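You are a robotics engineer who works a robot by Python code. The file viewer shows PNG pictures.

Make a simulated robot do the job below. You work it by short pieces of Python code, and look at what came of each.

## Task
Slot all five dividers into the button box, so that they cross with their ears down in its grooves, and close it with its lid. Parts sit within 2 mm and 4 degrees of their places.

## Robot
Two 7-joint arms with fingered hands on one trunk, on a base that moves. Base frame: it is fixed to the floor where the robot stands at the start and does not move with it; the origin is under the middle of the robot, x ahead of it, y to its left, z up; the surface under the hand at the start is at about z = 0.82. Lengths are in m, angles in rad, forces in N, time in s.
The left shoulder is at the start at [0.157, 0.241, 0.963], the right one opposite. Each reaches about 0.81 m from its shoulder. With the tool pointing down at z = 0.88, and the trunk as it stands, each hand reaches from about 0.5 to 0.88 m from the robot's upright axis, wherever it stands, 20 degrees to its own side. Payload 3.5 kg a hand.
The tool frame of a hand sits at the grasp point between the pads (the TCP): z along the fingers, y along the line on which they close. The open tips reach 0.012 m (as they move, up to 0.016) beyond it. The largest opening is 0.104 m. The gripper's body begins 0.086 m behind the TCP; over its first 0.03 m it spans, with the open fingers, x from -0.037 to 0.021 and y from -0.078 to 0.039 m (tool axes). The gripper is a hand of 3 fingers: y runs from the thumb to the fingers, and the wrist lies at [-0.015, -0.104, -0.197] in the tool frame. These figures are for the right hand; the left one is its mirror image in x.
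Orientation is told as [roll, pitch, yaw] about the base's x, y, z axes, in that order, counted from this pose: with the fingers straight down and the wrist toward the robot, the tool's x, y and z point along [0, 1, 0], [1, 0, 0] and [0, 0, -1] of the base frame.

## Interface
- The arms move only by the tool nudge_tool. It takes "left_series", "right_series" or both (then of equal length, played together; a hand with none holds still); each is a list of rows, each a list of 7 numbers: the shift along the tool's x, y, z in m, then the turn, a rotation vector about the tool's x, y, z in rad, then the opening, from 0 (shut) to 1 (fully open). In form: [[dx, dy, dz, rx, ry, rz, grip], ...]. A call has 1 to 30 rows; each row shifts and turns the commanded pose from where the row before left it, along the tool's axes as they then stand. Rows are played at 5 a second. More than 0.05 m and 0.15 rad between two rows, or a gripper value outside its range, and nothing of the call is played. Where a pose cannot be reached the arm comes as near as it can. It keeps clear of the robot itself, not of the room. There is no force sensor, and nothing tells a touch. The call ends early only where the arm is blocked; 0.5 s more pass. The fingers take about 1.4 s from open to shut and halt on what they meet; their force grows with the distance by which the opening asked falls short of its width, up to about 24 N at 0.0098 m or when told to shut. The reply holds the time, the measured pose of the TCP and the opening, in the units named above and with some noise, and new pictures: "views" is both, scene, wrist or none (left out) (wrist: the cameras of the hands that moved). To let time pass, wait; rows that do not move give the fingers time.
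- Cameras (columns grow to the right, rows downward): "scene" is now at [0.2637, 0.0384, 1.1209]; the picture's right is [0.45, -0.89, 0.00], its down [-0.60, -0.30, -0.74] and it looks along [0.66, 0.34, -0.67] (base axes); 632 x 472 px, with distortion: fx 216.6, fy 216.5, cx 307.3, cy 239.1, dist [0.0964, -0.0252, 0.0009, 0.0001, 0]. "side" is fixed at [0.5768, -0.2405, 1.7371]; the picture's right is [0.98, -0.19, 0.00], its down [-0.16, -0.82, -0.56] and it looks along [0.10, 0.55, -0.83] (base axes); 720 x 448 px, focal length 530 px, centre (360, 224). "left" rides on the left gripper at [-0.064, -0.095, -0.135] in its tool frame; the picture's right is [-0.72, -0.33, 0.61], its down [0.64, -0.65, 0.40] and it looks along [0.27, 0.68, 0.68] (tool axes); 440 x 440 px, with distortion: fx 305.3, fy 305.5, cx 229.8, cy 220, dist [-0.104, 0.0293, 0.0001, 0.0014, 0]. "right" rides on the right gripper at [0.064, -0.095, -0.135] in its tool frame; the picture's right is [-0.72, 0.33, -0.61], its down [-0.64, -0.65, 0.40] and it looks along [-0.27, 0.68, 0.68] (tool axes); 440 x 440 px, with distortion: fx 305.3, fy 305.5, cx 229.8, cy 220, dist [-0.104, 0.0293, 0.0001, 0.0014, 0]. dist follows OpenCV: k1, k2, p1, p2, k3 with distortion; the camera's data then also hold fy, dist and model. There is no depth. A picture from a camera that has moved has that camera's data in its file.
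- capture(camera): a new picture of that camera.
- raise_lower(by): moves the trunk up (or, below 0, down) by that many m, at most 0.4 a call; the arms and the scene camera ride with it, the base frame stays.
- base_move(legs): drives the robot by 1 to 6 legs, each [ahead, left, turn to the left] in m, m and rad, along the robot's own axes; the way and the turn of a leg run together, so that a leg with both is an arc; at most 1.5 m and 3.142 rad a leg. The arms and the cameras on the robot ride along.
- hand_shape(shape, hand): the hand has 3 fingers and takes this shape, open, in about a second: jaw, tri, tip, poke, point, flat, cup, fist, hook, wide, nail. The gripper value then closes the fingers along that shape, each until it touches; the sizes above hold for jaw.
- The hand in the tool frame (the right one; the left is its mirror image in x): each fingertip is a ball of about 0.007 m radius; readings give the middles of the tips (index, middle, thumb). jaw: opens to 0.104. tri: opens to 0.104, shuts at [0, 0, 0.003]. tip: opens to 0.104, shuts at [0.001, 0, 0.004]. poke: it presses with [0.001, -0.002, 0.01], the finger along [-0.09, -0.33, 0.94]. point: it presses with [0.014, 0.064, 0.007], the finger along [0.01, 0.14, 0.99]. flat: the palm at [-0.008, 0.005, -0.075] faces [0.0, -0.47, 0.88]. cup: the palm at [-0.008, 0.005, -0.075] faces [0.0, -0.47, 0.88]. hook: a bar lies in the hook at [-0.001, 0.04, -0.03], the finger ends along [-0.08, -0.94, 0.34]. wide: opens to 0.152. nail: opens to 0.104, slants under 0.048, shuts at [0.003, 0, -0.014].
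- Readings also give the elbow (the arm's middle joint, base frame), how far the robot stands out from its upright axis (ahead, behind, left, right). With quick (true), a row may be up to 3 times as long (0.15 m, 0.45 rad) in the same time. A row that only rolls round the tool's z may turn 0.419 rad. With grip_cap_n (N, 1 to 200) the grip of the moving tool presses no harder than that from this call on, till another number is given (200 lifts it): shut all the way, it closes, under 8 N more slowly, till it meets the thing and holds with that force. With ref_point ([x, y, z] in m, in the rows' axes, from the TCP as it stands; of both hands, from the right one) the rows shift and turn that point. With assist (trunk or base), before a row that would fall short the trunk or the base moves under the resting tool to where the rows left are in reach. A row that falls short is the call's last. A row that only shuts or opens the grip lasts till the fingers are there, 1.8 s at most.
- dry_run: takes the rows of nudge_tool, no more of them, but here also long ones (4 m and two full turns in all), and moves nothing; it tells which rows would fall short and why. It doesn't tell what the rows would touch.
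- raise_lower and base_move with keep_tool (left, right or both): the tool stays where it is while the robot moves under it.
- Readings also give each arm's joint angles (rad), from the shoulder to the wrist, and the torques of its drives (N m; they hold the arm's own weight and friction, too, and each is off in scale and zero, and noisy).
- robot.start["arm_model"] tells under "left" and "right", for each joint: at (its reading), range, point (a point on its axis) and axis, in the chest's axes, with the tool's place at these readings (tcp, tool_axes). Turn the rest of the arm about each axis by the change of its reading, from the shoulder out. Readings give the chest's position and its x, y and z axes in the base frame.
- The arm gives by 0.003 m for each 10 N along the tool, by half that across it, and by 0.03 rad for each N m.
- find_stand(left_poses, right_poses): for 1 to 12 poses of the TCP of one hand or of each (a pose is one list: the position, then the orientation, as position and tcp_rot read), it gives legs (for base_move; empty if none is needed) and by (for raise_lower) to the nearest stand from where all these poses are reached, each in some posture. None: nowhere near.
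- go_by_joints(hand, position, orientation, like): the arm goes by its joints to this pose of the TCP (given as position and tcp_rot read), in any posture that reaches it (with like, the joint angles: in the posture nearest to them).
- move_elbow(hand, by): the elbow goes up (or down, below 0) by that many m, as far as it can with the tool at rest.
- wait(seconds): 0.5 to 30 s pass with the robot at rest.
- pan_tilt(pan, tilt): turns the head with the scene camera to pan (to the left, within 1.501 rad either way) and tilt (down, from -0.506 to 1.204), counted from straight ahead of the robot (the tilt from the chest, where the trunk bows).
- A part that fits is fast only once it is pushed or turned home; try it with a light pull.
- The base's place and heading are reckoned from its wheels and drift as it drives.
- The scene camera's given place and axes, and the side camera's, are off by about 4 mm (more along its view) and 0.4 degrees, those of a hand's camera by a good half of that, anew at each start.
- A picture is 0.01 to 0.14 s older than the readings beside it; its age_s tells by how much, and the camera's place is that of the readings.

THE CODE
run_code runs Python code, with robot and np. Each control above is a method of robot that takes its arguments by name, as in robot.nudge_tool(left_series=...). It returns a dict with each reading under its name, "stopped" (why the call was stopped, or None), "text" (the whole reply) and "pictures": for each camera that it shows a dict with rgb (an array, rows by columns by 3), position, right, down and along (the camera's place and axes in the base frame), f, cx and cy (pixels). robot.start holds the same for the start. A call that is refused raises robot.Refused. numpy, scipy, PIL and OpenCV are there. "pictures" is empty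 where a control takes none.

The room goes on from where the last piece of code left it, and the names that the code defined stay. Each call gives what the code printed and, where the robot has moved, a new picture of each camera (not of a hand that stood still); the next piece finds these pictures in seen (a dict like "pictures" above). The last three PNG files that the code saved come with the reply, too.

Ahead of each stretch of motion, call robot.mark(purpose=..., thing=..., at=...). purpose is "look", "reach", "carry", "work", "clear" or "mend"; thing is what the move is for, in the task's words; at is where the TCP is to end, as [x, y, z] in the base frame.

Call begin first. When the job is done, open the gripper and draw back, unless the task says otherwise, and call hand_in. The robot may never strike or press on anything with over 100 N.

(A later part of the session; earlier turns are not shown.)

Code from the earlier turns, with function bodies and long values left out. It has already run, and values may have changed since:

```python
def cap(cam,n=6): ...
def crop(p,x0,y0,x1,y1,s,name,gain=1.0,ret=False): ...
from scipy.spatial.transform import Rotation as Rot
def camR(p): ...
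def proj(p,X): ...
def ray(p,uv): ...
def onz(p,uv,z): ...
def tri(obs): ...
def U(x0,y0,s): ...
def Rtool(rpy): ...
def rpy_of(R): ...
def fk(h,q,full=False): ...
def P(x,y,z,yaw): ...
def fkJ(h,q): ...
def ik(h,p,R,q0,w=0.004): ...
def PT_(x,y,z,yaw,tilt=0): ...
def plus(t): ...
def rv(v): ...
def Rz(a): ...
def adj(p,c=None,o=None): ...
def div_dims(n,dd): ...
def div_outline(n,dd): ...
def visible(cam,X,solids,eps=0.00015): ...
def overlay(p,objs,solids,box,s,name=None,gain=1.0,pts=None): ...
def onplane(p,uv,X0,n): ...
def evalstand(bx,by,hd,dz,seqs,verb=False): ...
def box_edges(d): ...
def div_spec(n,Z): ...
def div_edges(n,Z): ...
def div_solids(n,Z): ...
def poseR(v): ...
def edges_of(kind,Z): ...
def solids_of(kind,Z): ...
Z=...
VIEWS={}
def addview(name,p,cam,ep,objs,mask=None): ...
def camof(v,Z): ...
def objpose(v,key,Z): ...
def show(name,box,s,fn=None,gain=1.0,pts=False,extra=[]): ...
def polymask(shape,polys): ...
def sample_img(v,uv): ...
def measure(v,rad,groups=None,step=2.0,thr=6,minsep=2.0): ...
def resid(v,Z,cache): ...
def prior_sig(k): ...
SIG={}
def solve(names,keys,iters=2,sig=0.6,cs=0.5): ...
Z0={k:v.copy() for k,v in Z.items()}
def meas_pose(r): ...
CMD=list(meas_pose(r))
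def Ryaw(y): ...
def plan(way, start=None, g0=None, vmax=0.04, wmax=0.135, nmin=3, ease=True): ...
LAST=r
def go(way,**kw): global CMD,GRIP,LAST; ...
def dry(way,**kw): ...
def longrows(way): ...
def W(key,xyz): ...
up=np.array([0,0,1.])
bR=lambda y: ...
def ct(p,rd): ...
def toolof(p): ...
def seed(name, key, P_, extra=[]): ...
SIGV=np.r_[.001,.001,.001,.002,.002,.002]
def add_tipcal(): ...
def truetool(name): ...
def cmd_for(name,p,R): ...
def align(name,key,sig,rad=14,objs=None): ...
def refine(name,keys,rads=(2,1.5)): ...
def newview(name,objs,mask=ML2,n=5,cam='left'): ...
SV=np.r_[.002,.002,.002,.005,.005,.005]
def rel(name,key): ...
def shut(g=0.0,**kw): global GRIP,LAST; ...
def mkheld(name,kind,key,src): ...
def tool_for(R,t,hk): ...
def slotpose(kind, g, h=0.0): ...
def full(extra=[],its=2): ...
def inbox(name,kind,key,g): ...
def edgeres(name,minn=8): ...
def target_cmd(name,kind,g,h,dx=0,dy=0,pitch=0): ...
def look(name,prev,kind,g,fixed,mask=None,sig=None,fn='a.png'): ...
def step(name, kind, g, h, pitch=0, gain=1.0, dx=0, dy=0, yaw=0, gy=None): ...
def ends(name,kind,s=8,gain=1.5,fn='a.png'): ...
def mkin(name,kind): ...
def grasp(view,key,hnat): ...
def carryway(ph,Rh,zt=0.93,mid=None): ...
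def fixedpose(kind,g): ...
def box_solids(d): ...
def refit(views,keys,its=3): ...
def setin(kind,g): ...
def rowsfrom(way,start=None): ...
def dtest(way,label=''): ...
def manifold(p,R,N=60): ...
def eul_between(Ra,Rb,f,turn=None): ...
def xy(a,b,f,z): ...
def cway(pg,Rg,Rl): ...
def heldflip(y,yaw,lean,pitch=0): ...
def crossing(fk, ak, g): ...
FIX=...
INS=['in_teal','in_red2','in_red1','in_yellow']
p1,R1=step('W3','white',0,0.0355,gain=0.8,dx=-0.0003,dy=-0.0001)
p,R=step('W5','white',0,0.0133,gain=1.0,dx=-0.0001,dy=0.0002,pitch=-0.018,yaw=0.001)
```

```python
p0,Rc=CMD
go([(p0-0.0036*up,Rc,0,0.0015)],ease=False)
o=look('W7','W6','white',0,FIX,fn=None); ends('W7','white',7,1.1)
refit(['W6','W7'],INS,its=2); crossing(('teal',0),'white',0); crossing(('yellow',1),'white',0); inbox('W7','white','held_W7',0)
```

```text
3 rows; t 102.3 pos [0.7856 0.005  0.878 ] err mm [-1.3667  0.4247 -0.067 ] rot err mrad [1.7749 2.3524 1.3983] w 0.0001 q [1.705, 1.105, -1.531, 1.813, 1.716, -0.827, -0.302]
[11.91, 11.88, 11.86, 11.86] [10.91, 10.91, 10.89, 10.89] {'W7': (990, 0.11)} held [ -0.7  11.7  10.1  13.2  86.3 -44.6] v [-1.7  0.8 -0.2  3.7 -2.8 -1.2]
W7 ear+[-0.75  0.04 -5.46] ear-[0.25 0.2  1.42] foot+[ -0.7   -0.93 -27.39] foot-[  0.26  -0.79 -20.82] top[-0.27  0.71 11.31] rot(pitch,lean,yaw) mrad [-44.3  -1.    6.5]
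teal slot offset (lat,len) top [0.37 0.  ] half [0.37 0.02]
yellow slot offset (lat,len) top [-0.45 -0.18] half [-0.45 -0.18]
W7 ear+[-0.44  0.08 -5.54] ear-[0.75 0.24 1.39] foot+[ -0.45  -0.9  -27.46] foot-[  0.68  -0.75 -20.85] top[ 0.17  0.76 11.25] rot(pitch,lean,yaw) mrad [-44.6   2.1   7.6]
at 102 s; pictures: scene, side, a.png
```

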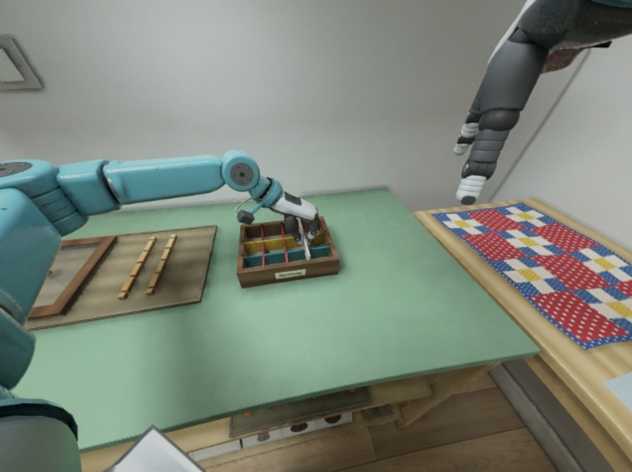

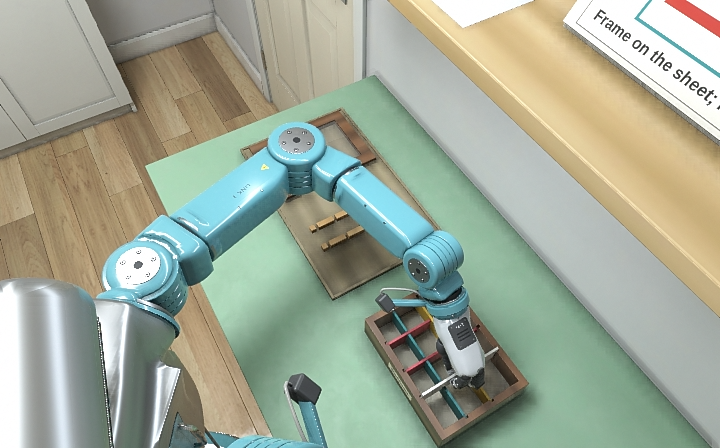

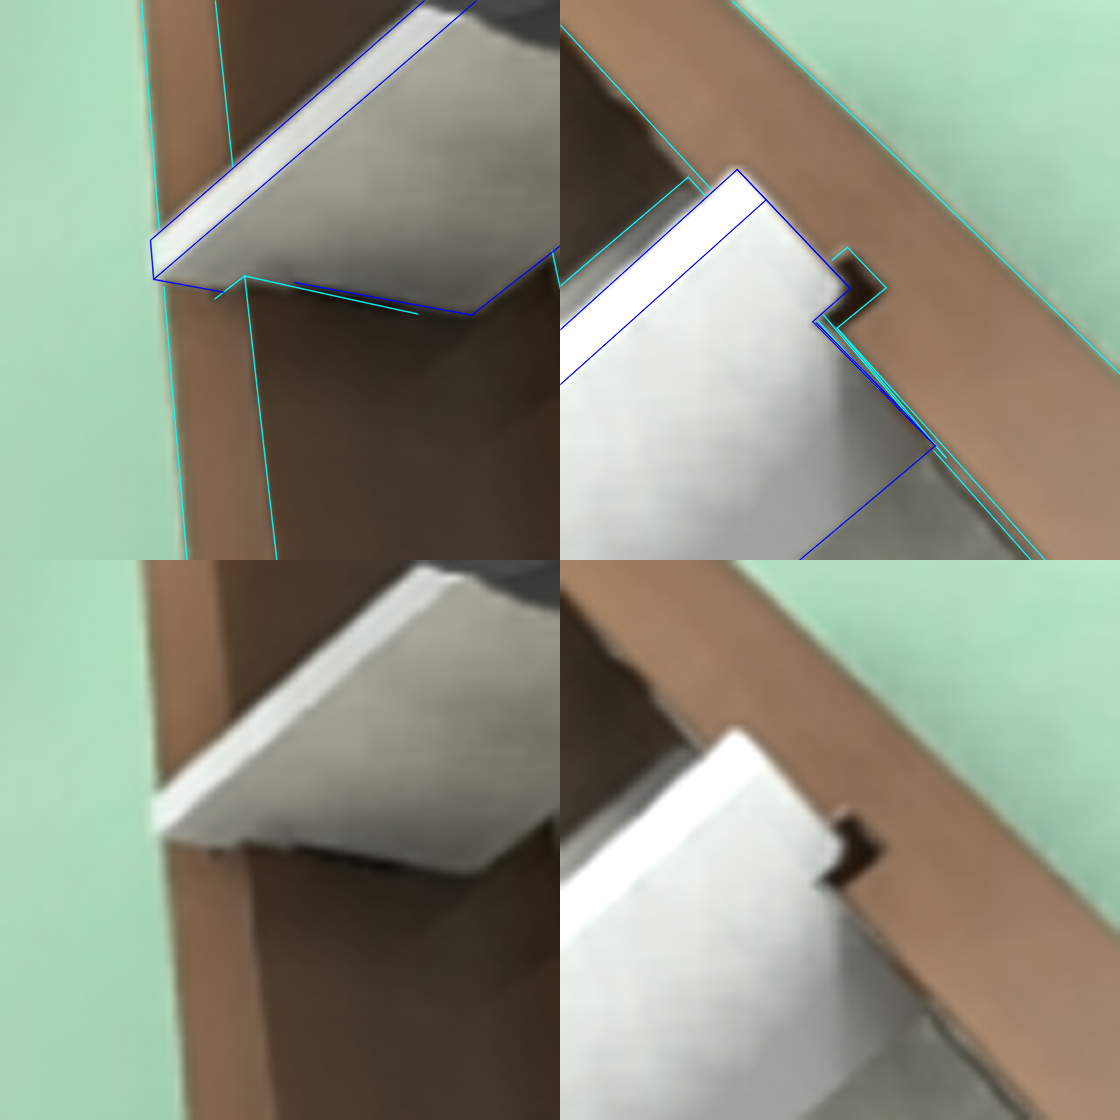

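```python
R,t=objpose(VIEWS['W7'],'held_W7',Z); Z['fr_white']=np.r_[t,Rot.from_matrix(R).as_euler('xyz')[::-1]]; Z0['fr_white']=Z['fr_white'].copy(); SIG['fr_white']=np.r_[.005,.005,.005,.05,.05,.05]
ob=FIX+[('white','fr_white')]
mside=polymask((448,720),[[(372,285),(470,280),(476,315),(488,355),(486,390),(452,393),(437,360),(428,310),(372,312)]])
mscene=polymask((472,632),[[(232,190),(275,175),(325,208),(324,238),(305,243),(283,238),(280,222),(232,226)]])
addview('W7s',cap('side',10),'side','epA',ob,mside); addview('W7c',cap('scene',10),'scene','epC',ob,mscene)
for n in('W7s','W7c'): SIG['v_'+n]=SIGV*2; Z0['v_'+n]=np.zeros(6); print(align(n,'v_'+n,SV,rad=6,objs=FIX)); print(refine(n,['v_'+n])[0])
show('W7s',(405,335,515,420),11,'a.png'); show('W7c',(280,215,345,275),16,'b.png',1.2); show('W7',(120,170,380,380),5,'c.png',0.9,pts=True)
edgeres('W7',5) if 0 else None
v=VIEWS['W7']; m=v['meas']; r_=resid(v,Z,{}); a,b,g=edges_of('white',Z); oi=len(v['objs'])-1
for e in np.unique(m['ei'][m['oi']==oi]):
    I=(m['oi']==oi)&(m['ei']==e); print(g[e],(a[e]*1000).round(0),(b[e]*1000).round(0),I.sum(),m['n'][I].mean(0).round(1),np.median(r_[I]).round(2))
```

```text
[11.31, 11.3, 11.28, 11.27]
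{'W7s': (484, 0.13)}
[10.62, 10.62, 10.62, 10.49]
{'W7c': (176, 0.15)}
top [  2. -78.   0.] [ 2. 78.  0.] 30 [-0.7 -0.7] -0.15
top [ -2. -78.   0.] [-2. 78.  0.] 34 [-0.7 -0.8] 0.14
x [ -2. -78.   0.] [  2. -78.   0.] 2 [ 0.7 -0.7] -0.3
vert [-2. 78.  0.] [ -2.  78. -13.] 3 [-0.2  1. ] 0.31
x [-2. 78.  0.] [ 2. 78.  0.] 1 [ 1.  -0.1] -0.04
vert [ -2.  74. -13.] [ -2.  74. -35.] 3 [-0.2  1. ] -0.03
bot [ -2.  74. -35.] [ -2.  21. -35.] 11 [0.6 0.8] -0.09
bot [ -2.  15. -35.] [ -2. -30. -35.] 5 [0.6 0.8] -0.07
vert [ -2. -30. -35.] [ -2. -30. -17.] 2 [ 0.5 -0.9] -0.2
h [ -2. -30. -17.] [ -2. -36. -17.] 1 [0.6 0.8] -0.19
vert [ -2. -36. -17.] [ -2. -36. -35.] 7 [-0.5  0.8] -0.16
bot [ -2. -36. -35.] [ -2. -74. -35.] 15 [0.6 0.8] 0.09
h [ -2. -74. -13.] [ -2. -78. -13.] 2 [0.7 0.8] -0.08
vert [  2. -78. -13.] [  2. -78.   0.] 6 [ 0.7 -0.7] -0.15
vert [ -2. -78. -13.] [ -2. -78.   0.] 7 [ 0.7 -0.7] 0.12
x [ -2. -78. -13.] [  2. -78. -13.] 1 [ 0.7 -0.7] 0.15
at 102 s; pictures: a.png, b.png, c.png
```

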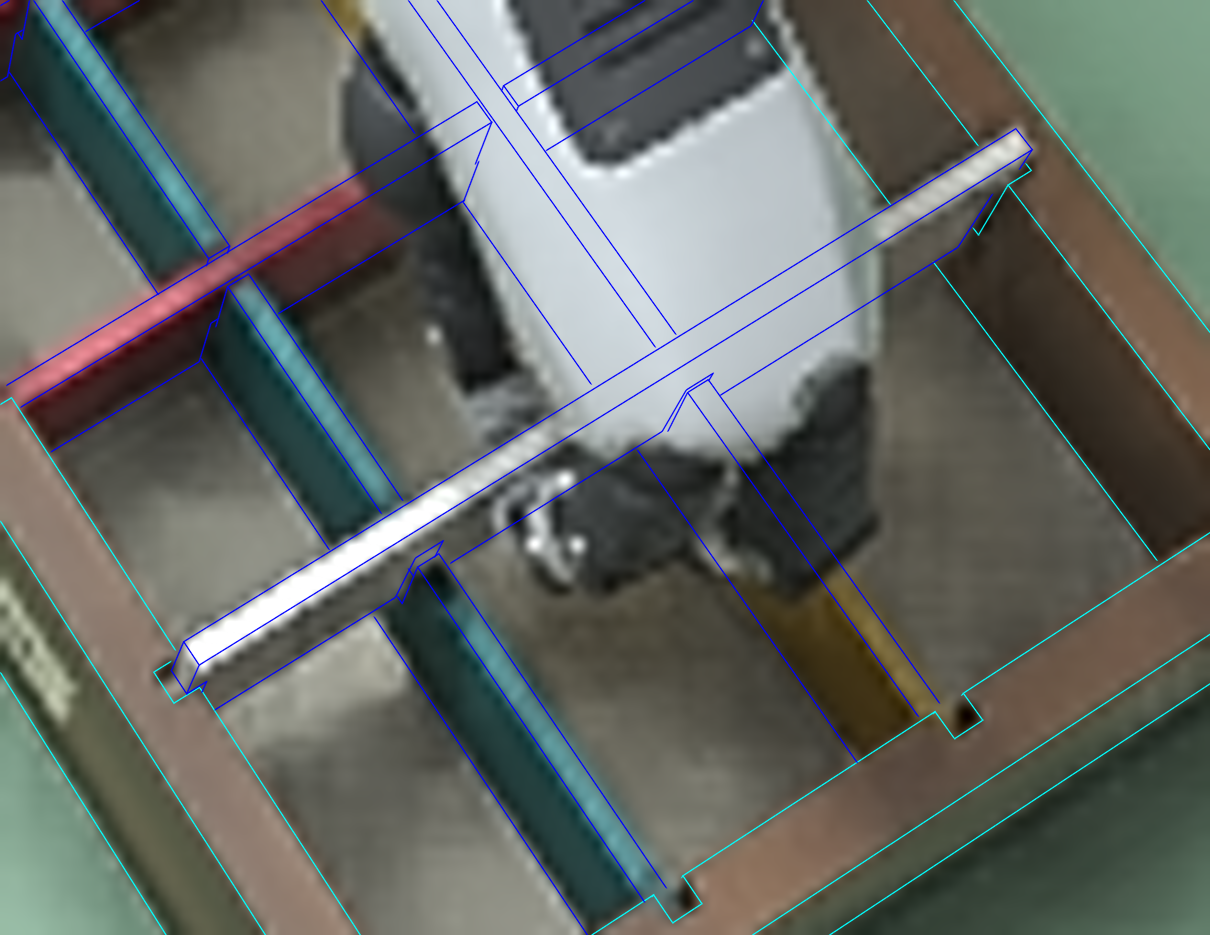

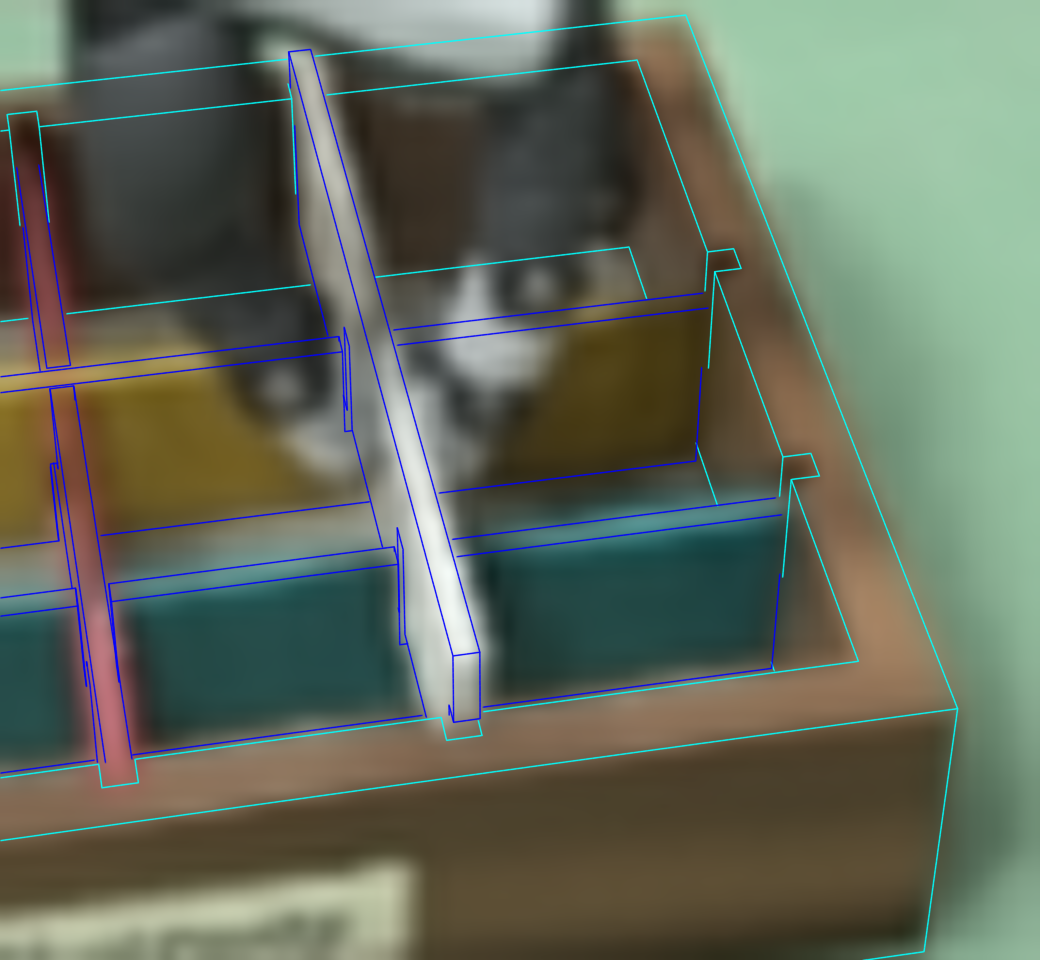

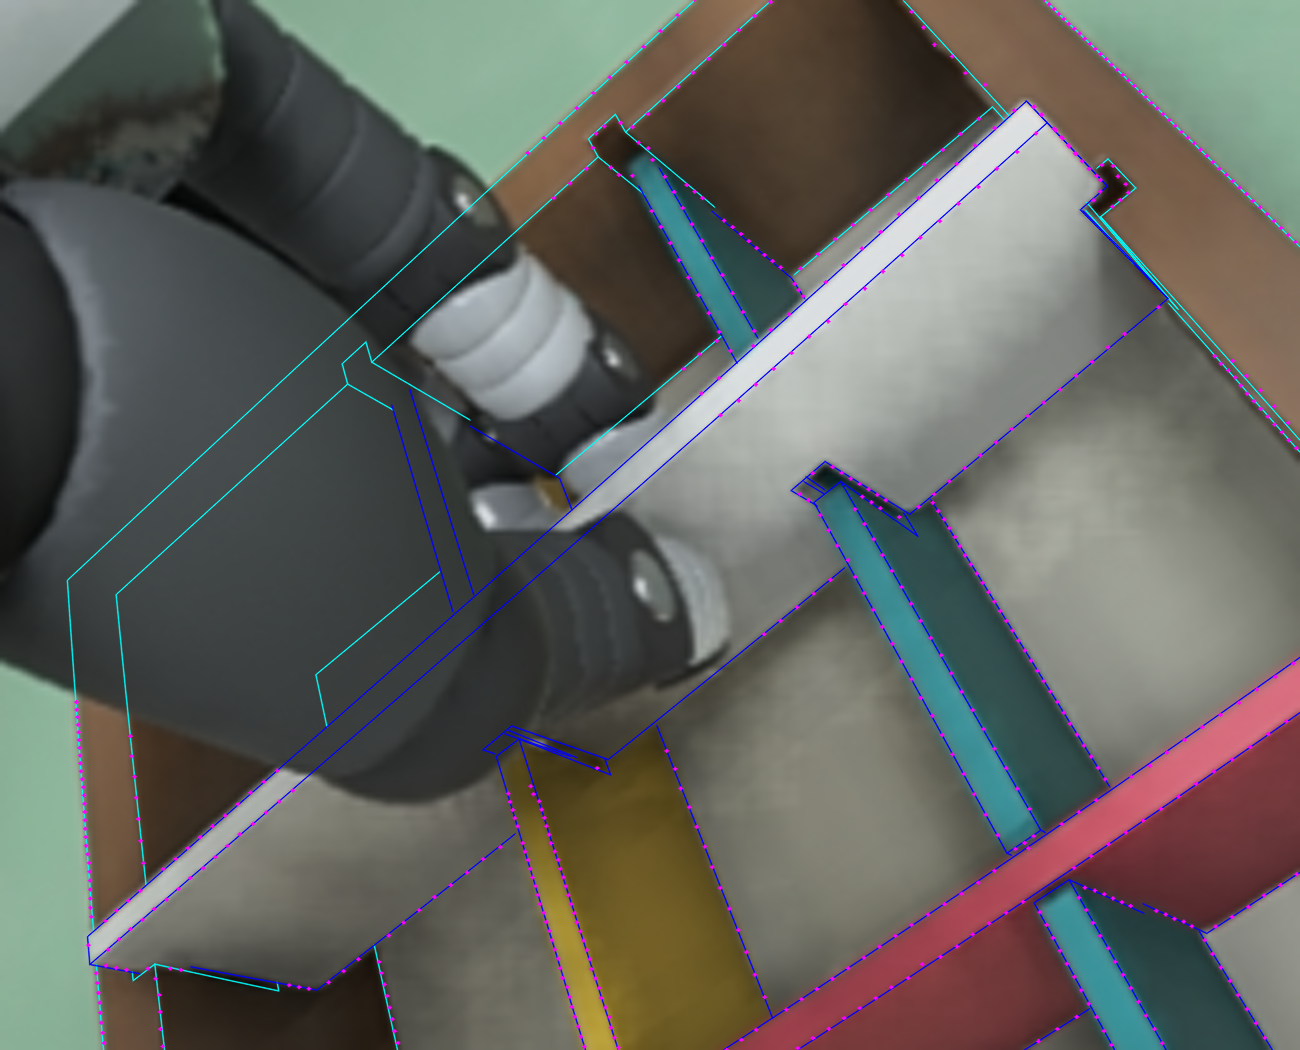

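```python
del VIEWS['W7s'],VIEWS['W7c']
def slide(kind,g,lat_p,lat_m,dy=0,dz=0,pitch=0,lean=0):
    # relative move of the held divider: sideways shifts of its + and - ends, lengthwise shift, height
    Rs,ts=slotpose(kind,g,0.0); l=div_spec(kind,Z)[0]; yaw=(lat_m-lat_p)/(2*l); ty=((CMD[0]-ts)@Rs)[1]
    dR=Rs@rv([pitch,lean,yaw])@Rs.T
    return CMD[0]+Rs@np.array([(lat_p+lat_m)/2-yaw*ty,dy,dz]),dR@CMD[1]
robot.mark(purpose='mend',thing='white short divider (near ear on the groove edge)',at=list(map(float,CMD[0])))
p,R=slide('white',0,0.0,-0.0014,dy=0.0004)
go([(p,R,0)],nmin=3)
o=look('W8','W7','white',0,FIX,fn=None); ends('W8','white',7,1.1)
```

```text
3 rows; t 103.1 pos [0.7872 0.0038 0.8771] err mm [ 0.1264 -1.6682 -0.967 ] rot err mrad [-0.4191  2.6393  2.3209] w 0.0001 q [1.7, 1.103, -1.527, 1.803, 1.73, -0.831, -0.325]
[12.16, 12.16, 12.16, 12.15] [10.85, 10.84, 10.84, 10.82] {'W8': (986, 0.1)} held [ -0.7  11.8   9.5  21.5  80.5 -53. ] v [-2.5  0.4  1.8  0.3  0.  -0.5]
W8 ear+[-0.38  0.89 -7.75] ear-[0.69 1.13 0.82] foot+[ -0.25  -0.33 -29.62] foot-[  0.77  -0.1  -21.44] top[0.09 1.74 9.85] rot(pitch,lean,yaw) mrad [-55.2  -4.4   7.1]
at 103 s; pictures: scene, side, a.png
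```

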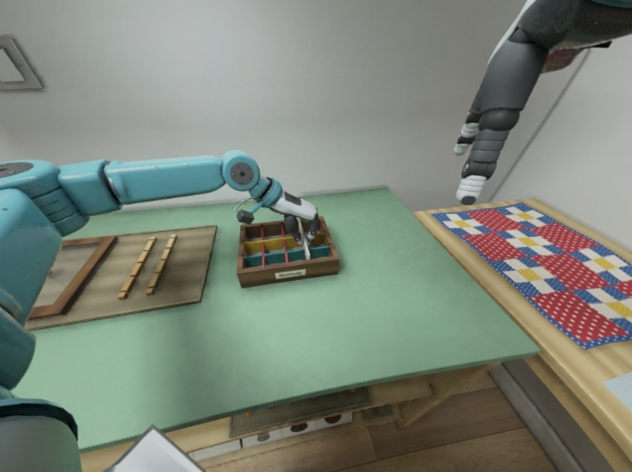

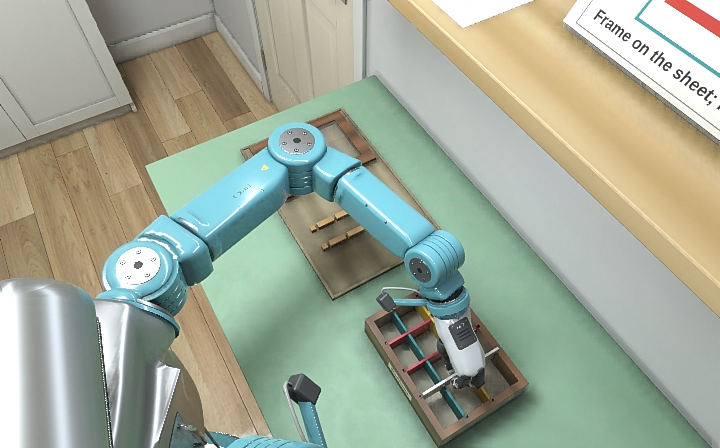

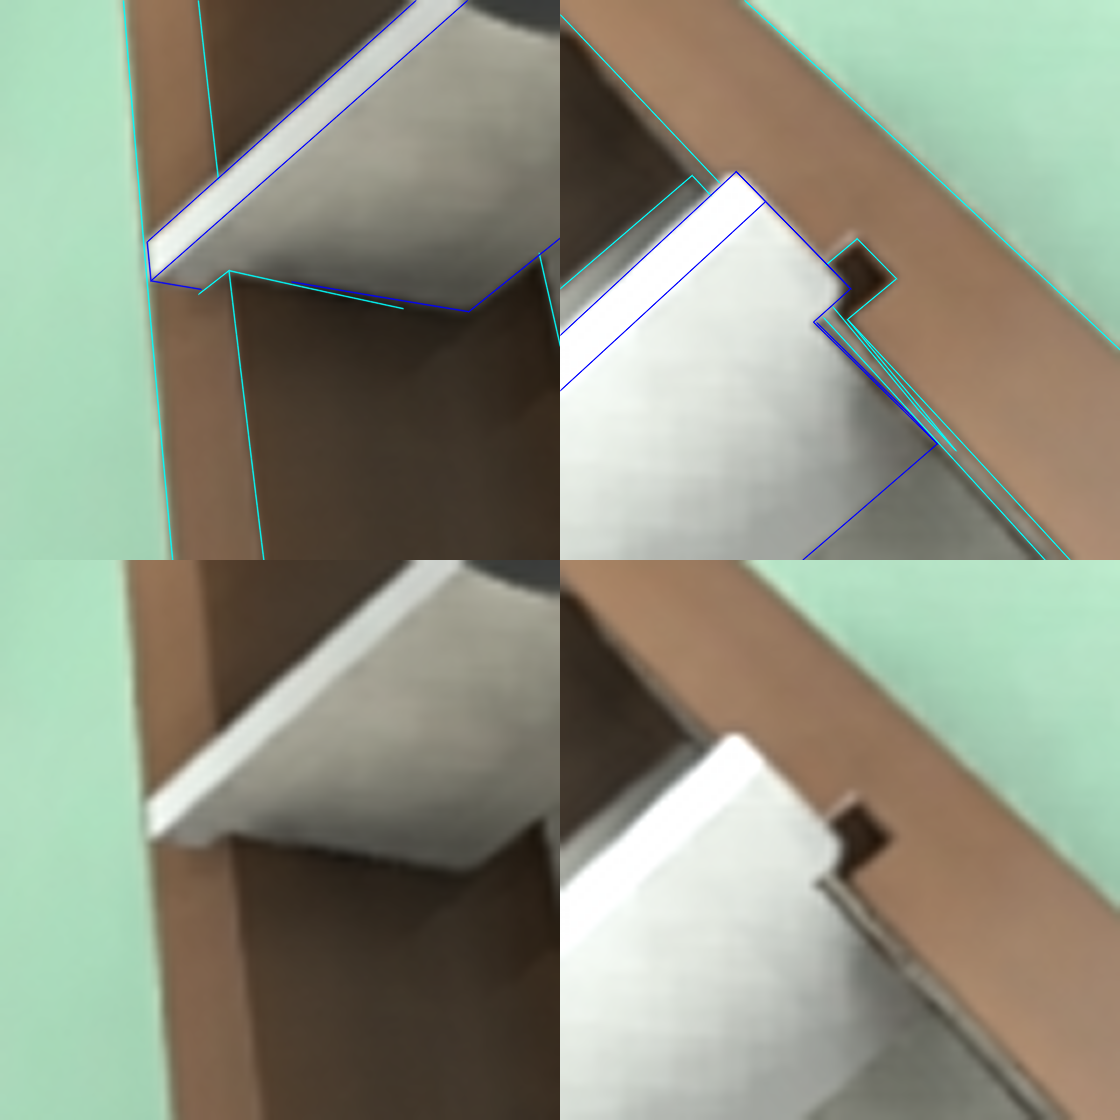

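```python
p1,R1=slide('white',0,0,0,dy=-0.0004,dz=0.003,pitch=-0.02); p,R=slide('white',0,-0.0007,-0.0007,dy=-0.0009,dz=0.003,pitch=-0.02)
go([(p1,R1,0,0.0015),(p,R,0,0.0008)],nmin=3,ease=False)
o=look('W9','W8','white',0,FIX,fn=None); ends('W9','white',7,1.1)
```

```text
4 rows; t 104.4 pos [0.7849 0.005  0.8806] err mm [-1.091 -0.826 -0.467] rot err mrad [-3.8746 -1.7659  1.8842] w 0.0001 q [1.698, 1.11, -1.518, 1.801, 1.756, -0.838, -0.337]
[11.39, 11.34, 11.34, 11.31] [11.07, 11.06, 11.03, 11.01] {'W9': (983, 0.16)} held [ -0.6  12.   10.    6.   63.9 -10.3] v [-2.3 -0.9  1.3 -2.1  0.2 -1.7]
W9 ear+[-0.17  0.59 -2.64] ear-[-1.49  0.66  1.85] foot+[  0.35  -0.05 -24.62] foot-[ -0.91   0.02 -20.34] top[-1.17  1.02 12.93] rot(pitch,lean,yaw) mrad [-28.9 -25.3  -7.8]
at 104 s; pictures: scene, side, a.png
```

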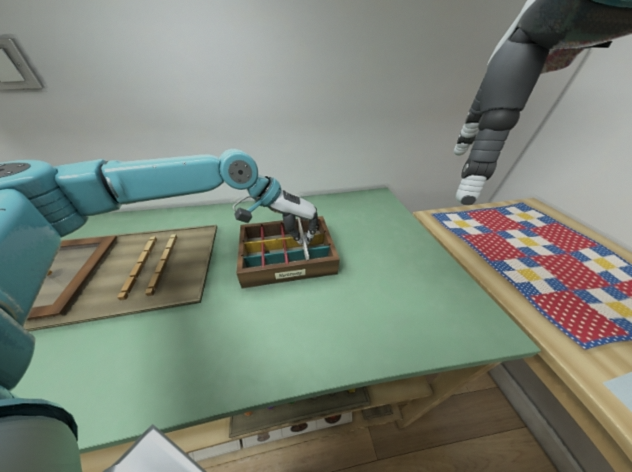

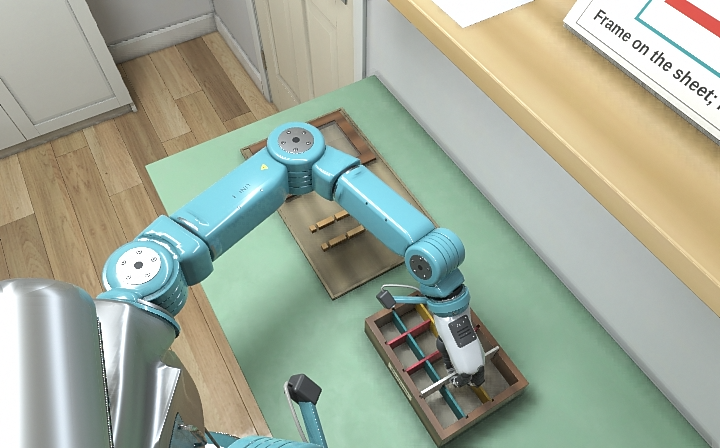

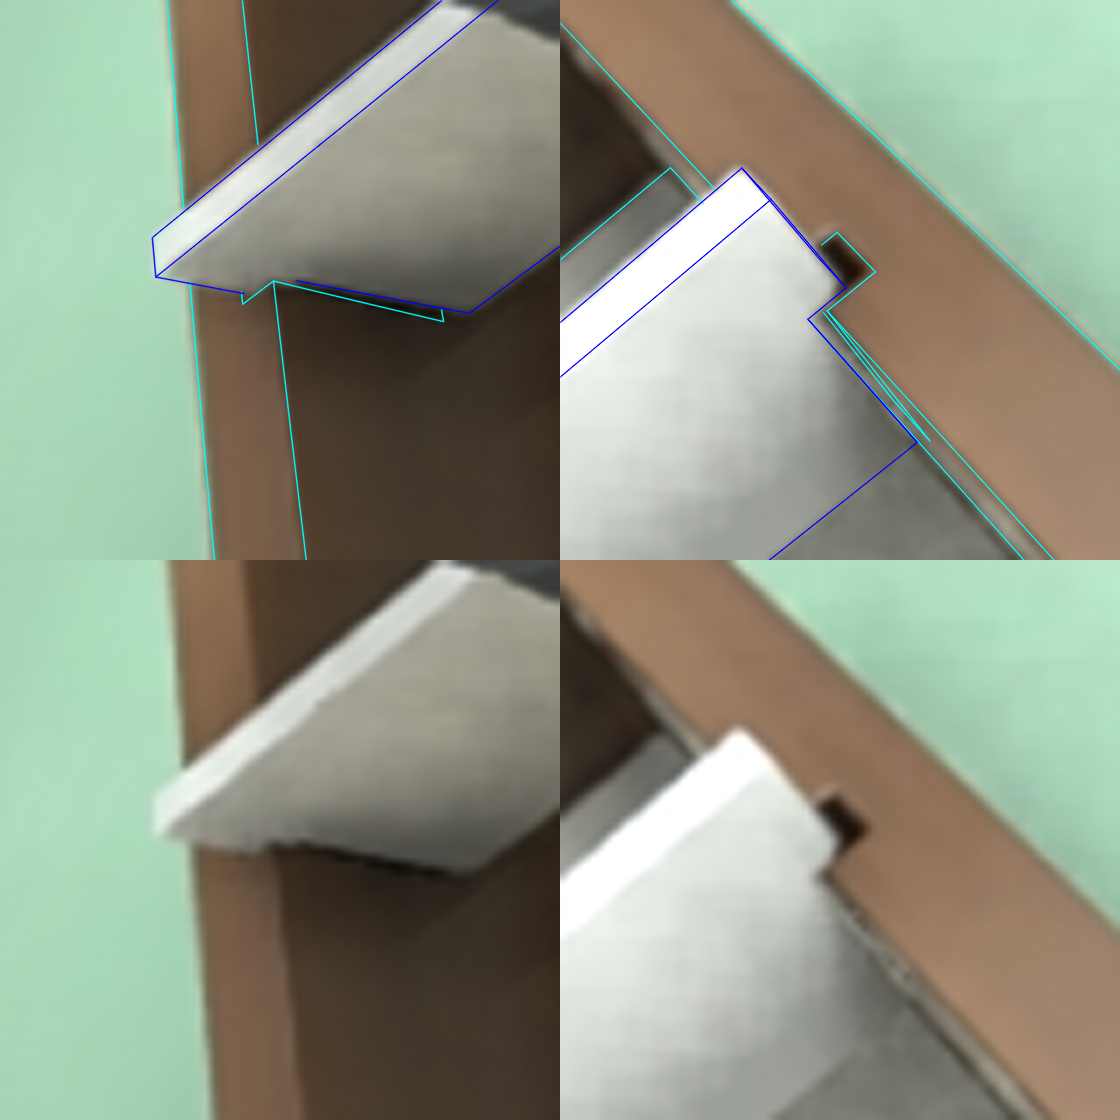

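```python
robot.mark(purpose='carry',thing='white short divider',at=list(map(float,tool_for(*slotpose('white',0,-0.008),'held_w')[0])))
p,R=slide('white',0,0.0,0.0009,dy=-0.0003,dz=-0.0006,pitch=0.008,lean=0.006)
go([(p,R,0)],nmin=3)
o=look('W10','W9','white',0,FIX,fn=None); ends('W10','white',7,1.1)
```

```text
3 rows; t 105.5 pos [0.7863 0.0041 0.8791] err mm [ 0.4171 -1.1349 -1.367 ] rot err mrad [ 2.052  -0.8489 -3.1802] w 0.0001 q [1.703, 1.103, -1.522, 1.803, 1.735, -0.843, -0.318]
[12.05, 12.05, 12.04, 12.04] [11.01, 11.0, 11.0, 10.97] {'W10': (1024, 0.14)} held [-0.7 12.5  9.5  4.7 67.1 -8.9] v [-1.7  0.2  2.3 -1.6 -0.3 -0.2]
W10 ear+[ 0.69  1.02 -2.68] ear-[-0.54  1.05  0.02] foot+[  0.95   0.63 -24.72] foot-[ -0.23   0.66 -22.14] top[-0.09  1.27 12.  ] rot(pitch,lean,yaw) mrad [-17.4 -12.8  -7.7]
at 106 s; pictures: scene, side, a.png
```

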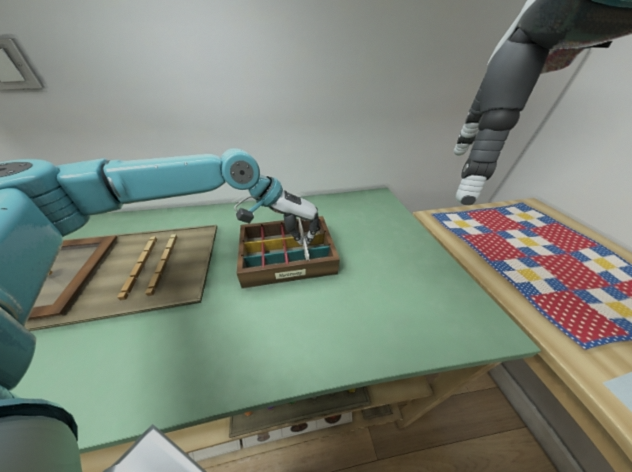

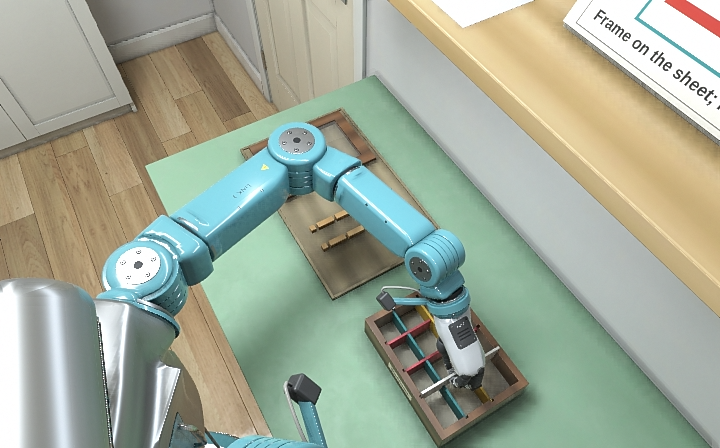

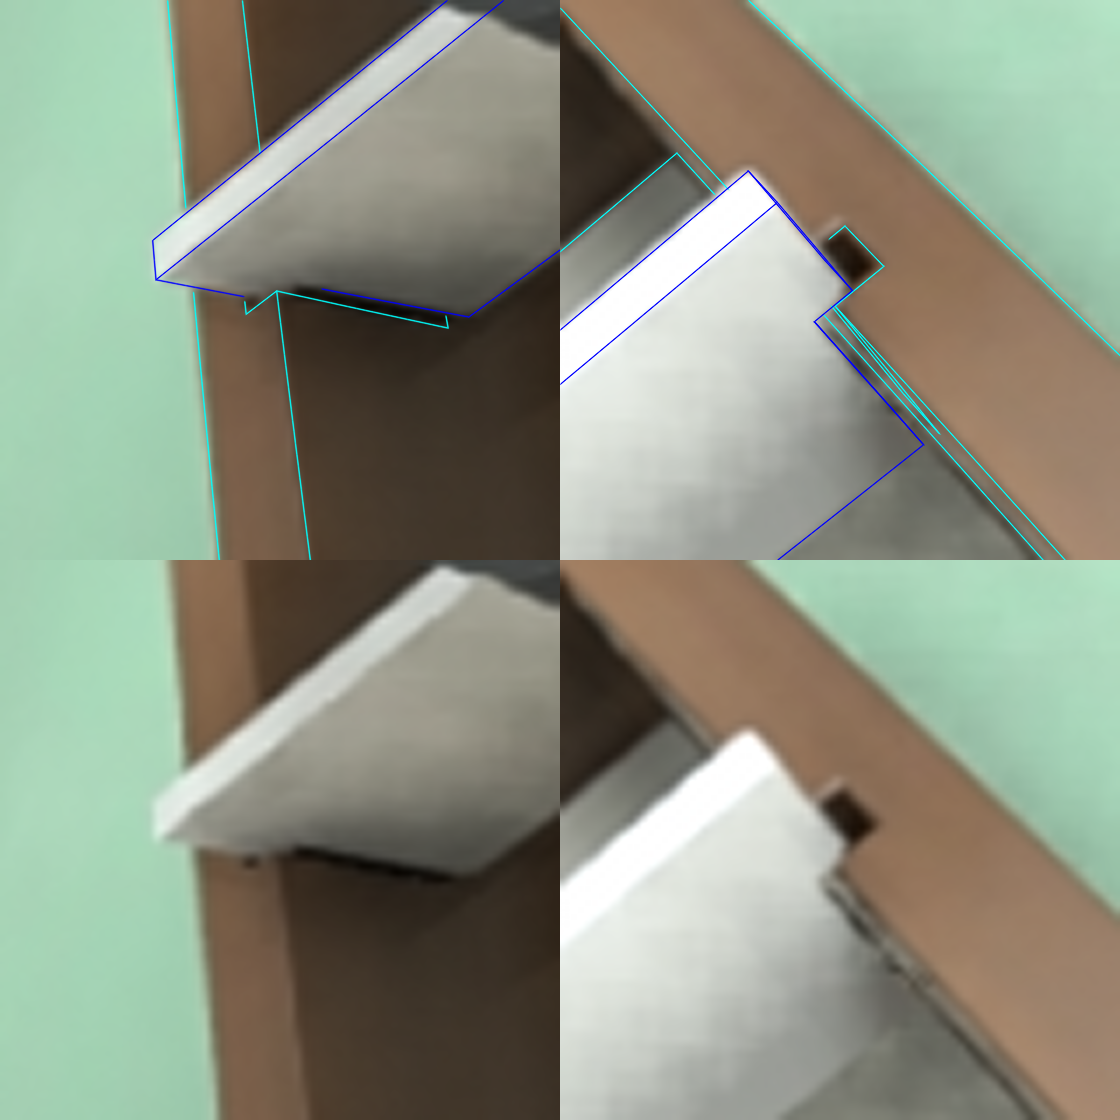

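```python
p1,R1=slide('white',0,0,0,dz=-0.0008,pitch=0.010); p,R=slide('white',0,-0.0006,0.0,dy=-0.0011,dz=-0.0012,pitch=0.014,lean=0.005)
go([(p1,R1,0,0.0008),(p,R,0,0.0008)],nmin=3,ease=False)
o=look('W11','W10','white',0,FIX,fn='a.png')
refit(['W11'],INS,its=3); crossing(('teal',0),'white',0); crossing(('yellow',1),'white',0); inbox('W11','white','held_W11',0)
```

```text
3 rows; t 106.4 pos [0.7852 0.0035 0.8777] err mm [ 0.4379 -1.6034 -1.567 ] rot err mrad [-0.5645 -2.8063 -3.9075] w 0.0001 q [1.705, 1.103, -1.527, 1.82, 1.703, -0.84, -0.291]
[12.08, 12.07, 12.07, 12.07] [11.27, 11.21, 11.15, 11.12] {'W11': (946, 0.13)} held [-0.6 12.6  9.2 13.1 65.2  1.7] v [-0.9 -0.3  2.8  0.5 -0.3 -2.7]
W11 ear+[-0.22  0.34 -2.76] ear-[ 0.77  0.35 -3.3 ] foot+[  0.05   0.42 -24.88] foot-[  1.     0.43 -25.39] top[ 0.13  0.3  10.3 ] rot(pitch,lean,yaw) mrad [  3.5 -11.1   6.4]
teal slot offset (lat,len) top [-0.15 -0.11] half [-0.15 -0.08]
yellow slot offset (lat,len) top [-0.12 -0.09] half [-0.12 -0.09]
W11 ear+[-0.43  0.31 -2.54] ear-[ 0.44  0.31 -3.22] foot+[ -0.12   0.4  -24.66] foot-[  0.7    0.41 -25.3 ] top[-0.17  0.25 10.46] rot(pitch,lean,yaw) mrad [  4.4 -12.9   5.5]
at 106 s; pictures: scene, side, a.png
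```

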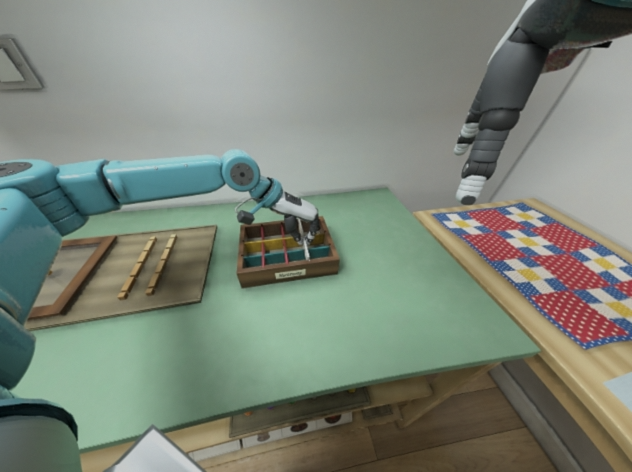

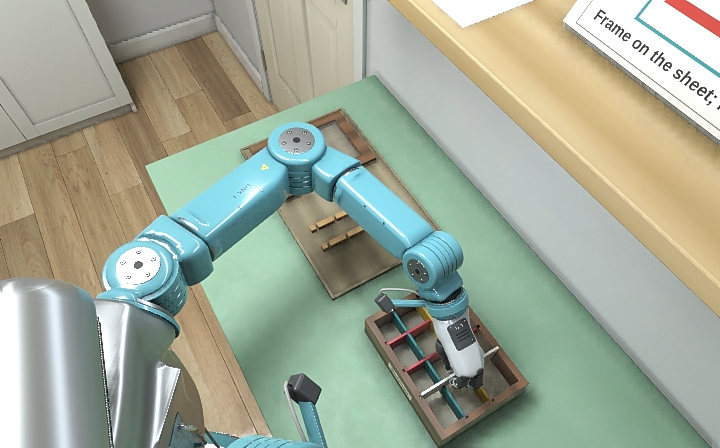

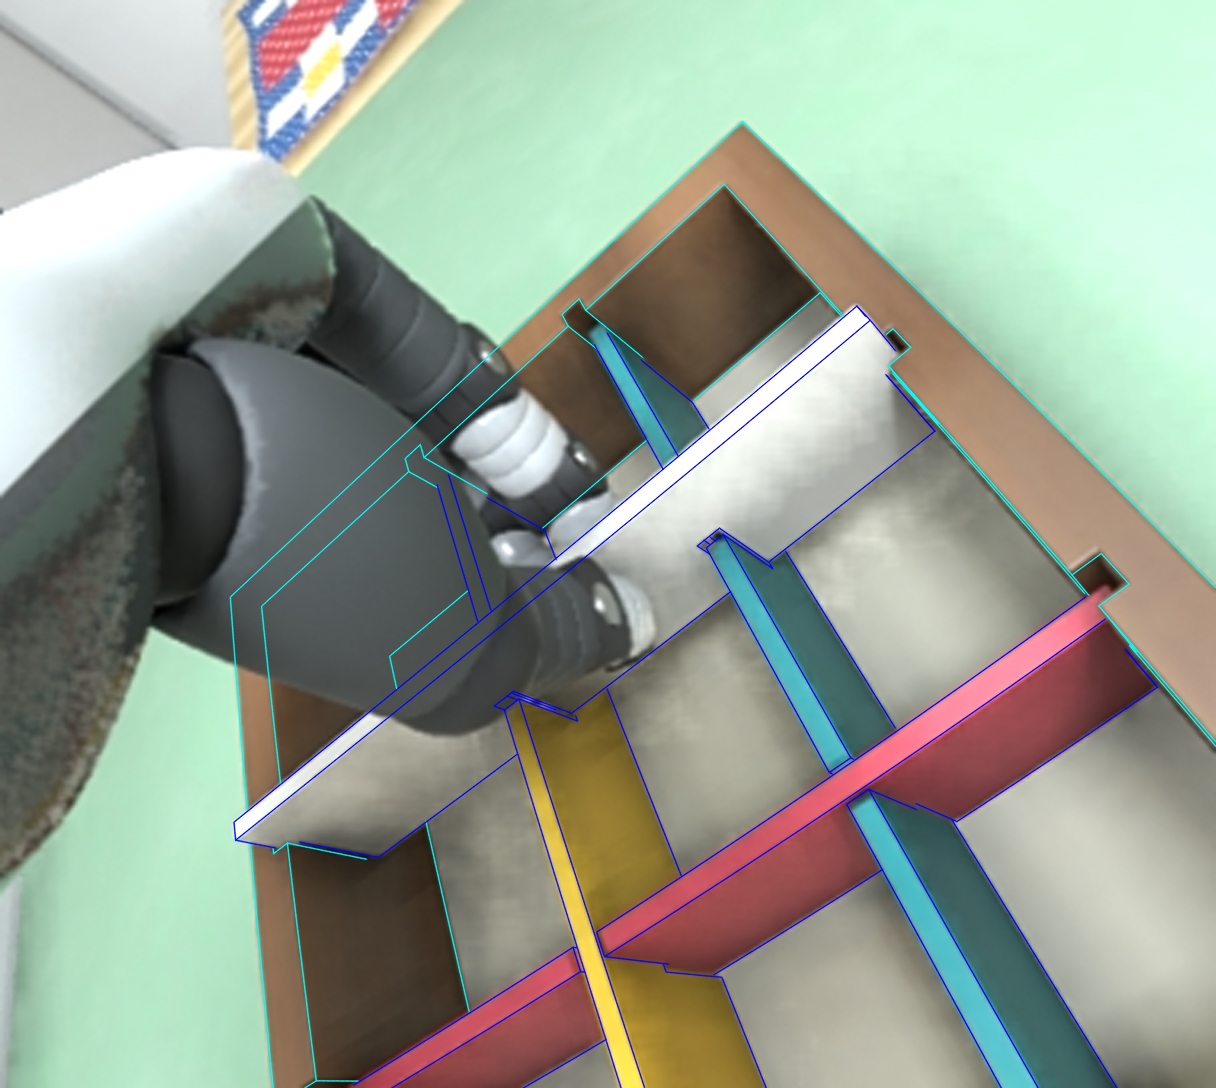

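```python
p1,R1=slide('white',0,-0.0002,-0.0005,dy=-0.0005,dz=-0.0002,lean=0.003)
go([(p1,R1,0,0.0005),(p1-0.0045*up,R1,0,0.0015)],ease=False)
o=look('W12','W11','white',0,FIX,fn='a.png'); print(LAST['left_joint torques'])
```

```text
5 rows; t 107.8 pos [0.7845 0.0038 0.8736] err mm [ 0.335  -1.4904 -0.967 ] rot err mrad [-5.2888 -4.4545 -2.9784] w 0.0001 q [1.695, 1.105, -1.529, 1.822, 1.696, -0.827, -0.293]
[11.99, 11.98, 11.98, 11.97] [11.41, 11.41, 11.41, 11.41] {'W12': (1045, 0.09)} held [-1.1 12.6 10.7  4.4 69.9  1. ] v [-0.7  0.3  0.4  2.3  1.   2.3]
W12 ear+[-0.4  -0.59 -4.83] ear-[-1.25 -0.58 -5.94] foot+[ -0.28  -0.43 -26.95] foot-[ -1.09  -0.42 -28.02] top[-0.91 -0.68  7.95] rot(pitch,lean,yaw) mrad [ 7.2 -6.2 -5.5]
[10.45, 1.64, 6.95, -0.22, 0.04, -0.02, 0.03]
at 108 s; pictures: scene, left, side, a.png
```

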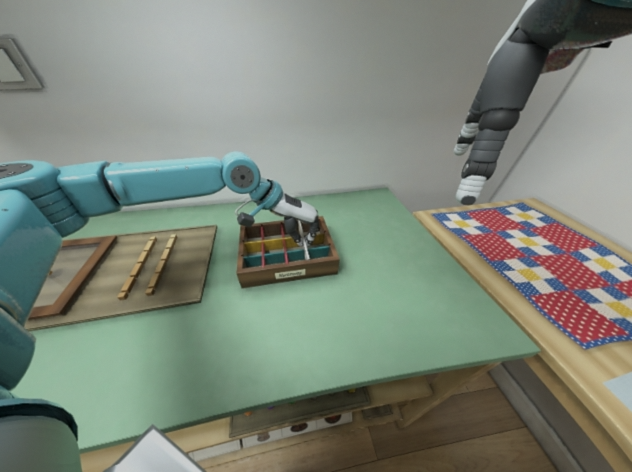

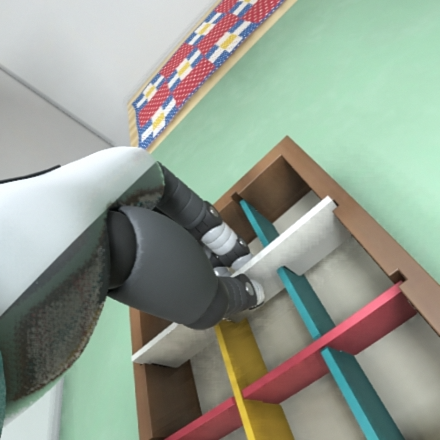

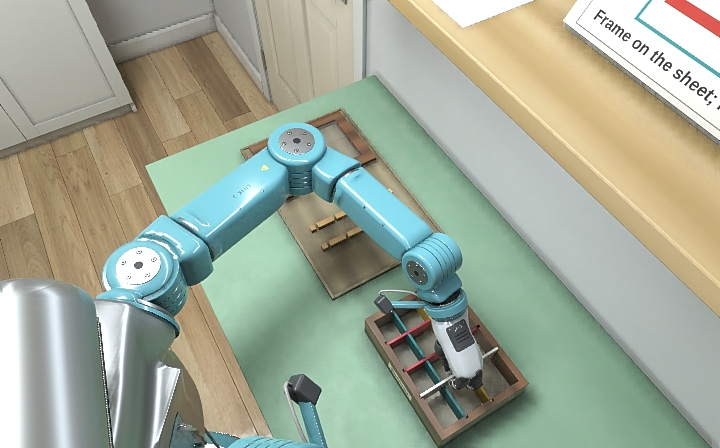

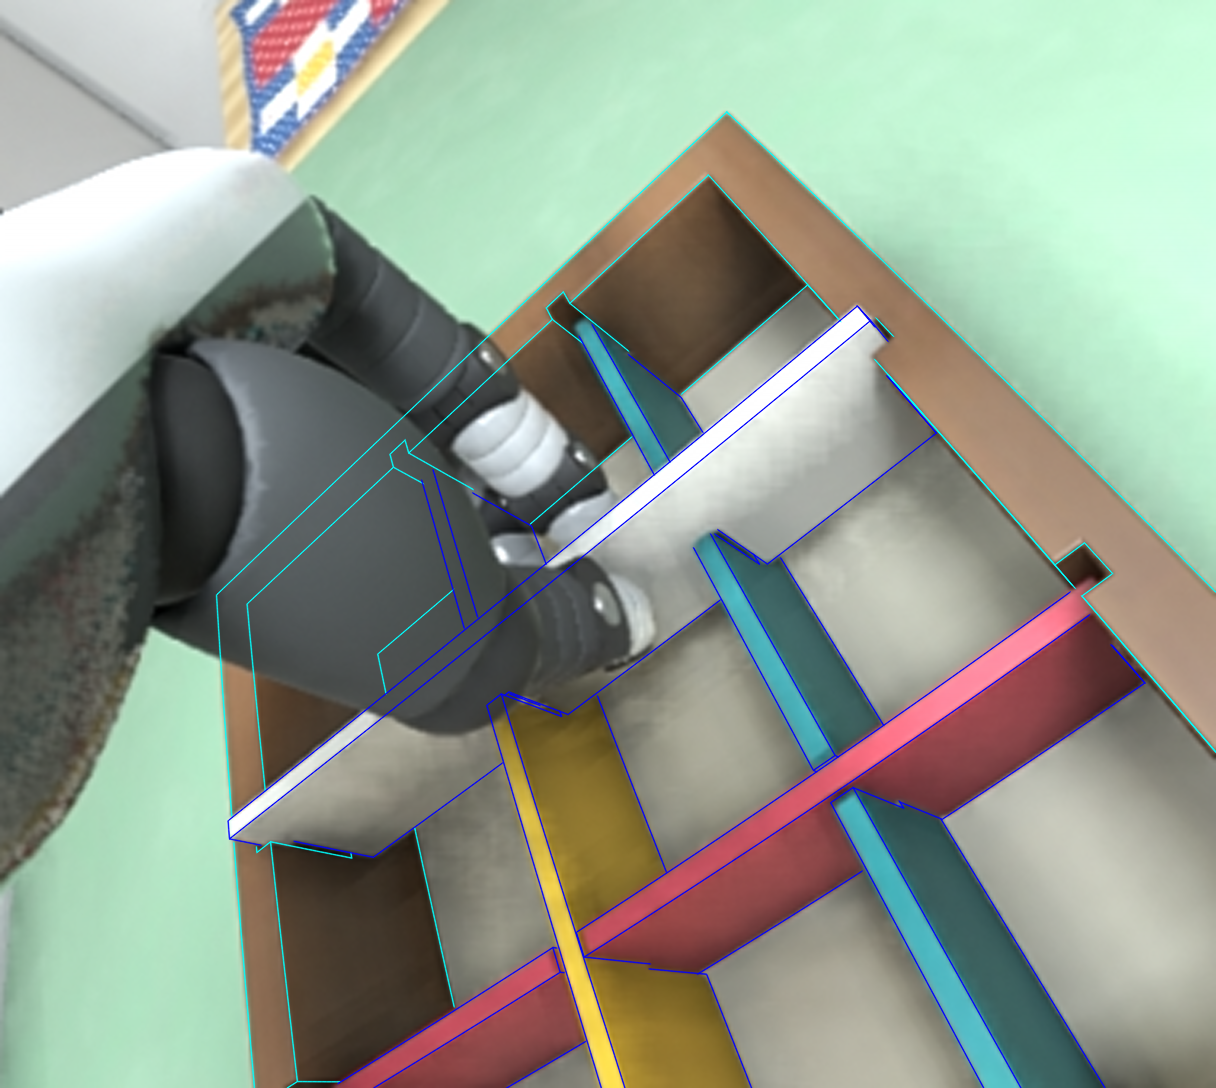

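```python
p,R=slide('white',0,0.0,0.0002,dy=0.0001,dz=-0.005,pitch=-0.002)
go([(p,R,0,0.002)],ease=False)
o=look('W13','W12','white',0,FIX,fn='a.png'); print(LAST['left_joint torques'])
```

```text
3 rows; t 108.7 pos [0.7843 0.0038 0.869 ] err mm [ 0.0012 -1.4126 -0.567 ] rot err mrad [-5.2687 -4.4577 -4.4062] w 0.0001 q [1.684, 1.105, -1.531, 1.82, 1.693, -0.819, -0.297]
[11.86, 11.86, 11.86, 11.86] [10.95, 10.94, 10.94, 10.94] {'W13': (1031, 0.09)} held [-1.4 12.5 11.1  2.6 67.6 -1.6] v [-2.2 -0.2  1.2  0.2 -0.3  0.3]
W13 ear+[-0.54 -0.76 -9.47] ear-[ -1.7   -0.75 -10.09] foot+[ -0.38  -0.67 -31.59] foot-[ -1.48  -0.67 -32.18] top[-1.23 -0.81  3.56] rot(pitch,lean,yaw) mrad [ 4.  -8.4 -7.5]
[10.63, 1.72, 6.77, 0.2, 0.03, 0.02, 0.03]
at 109 s; pictures: scene, left, side, a.png
```

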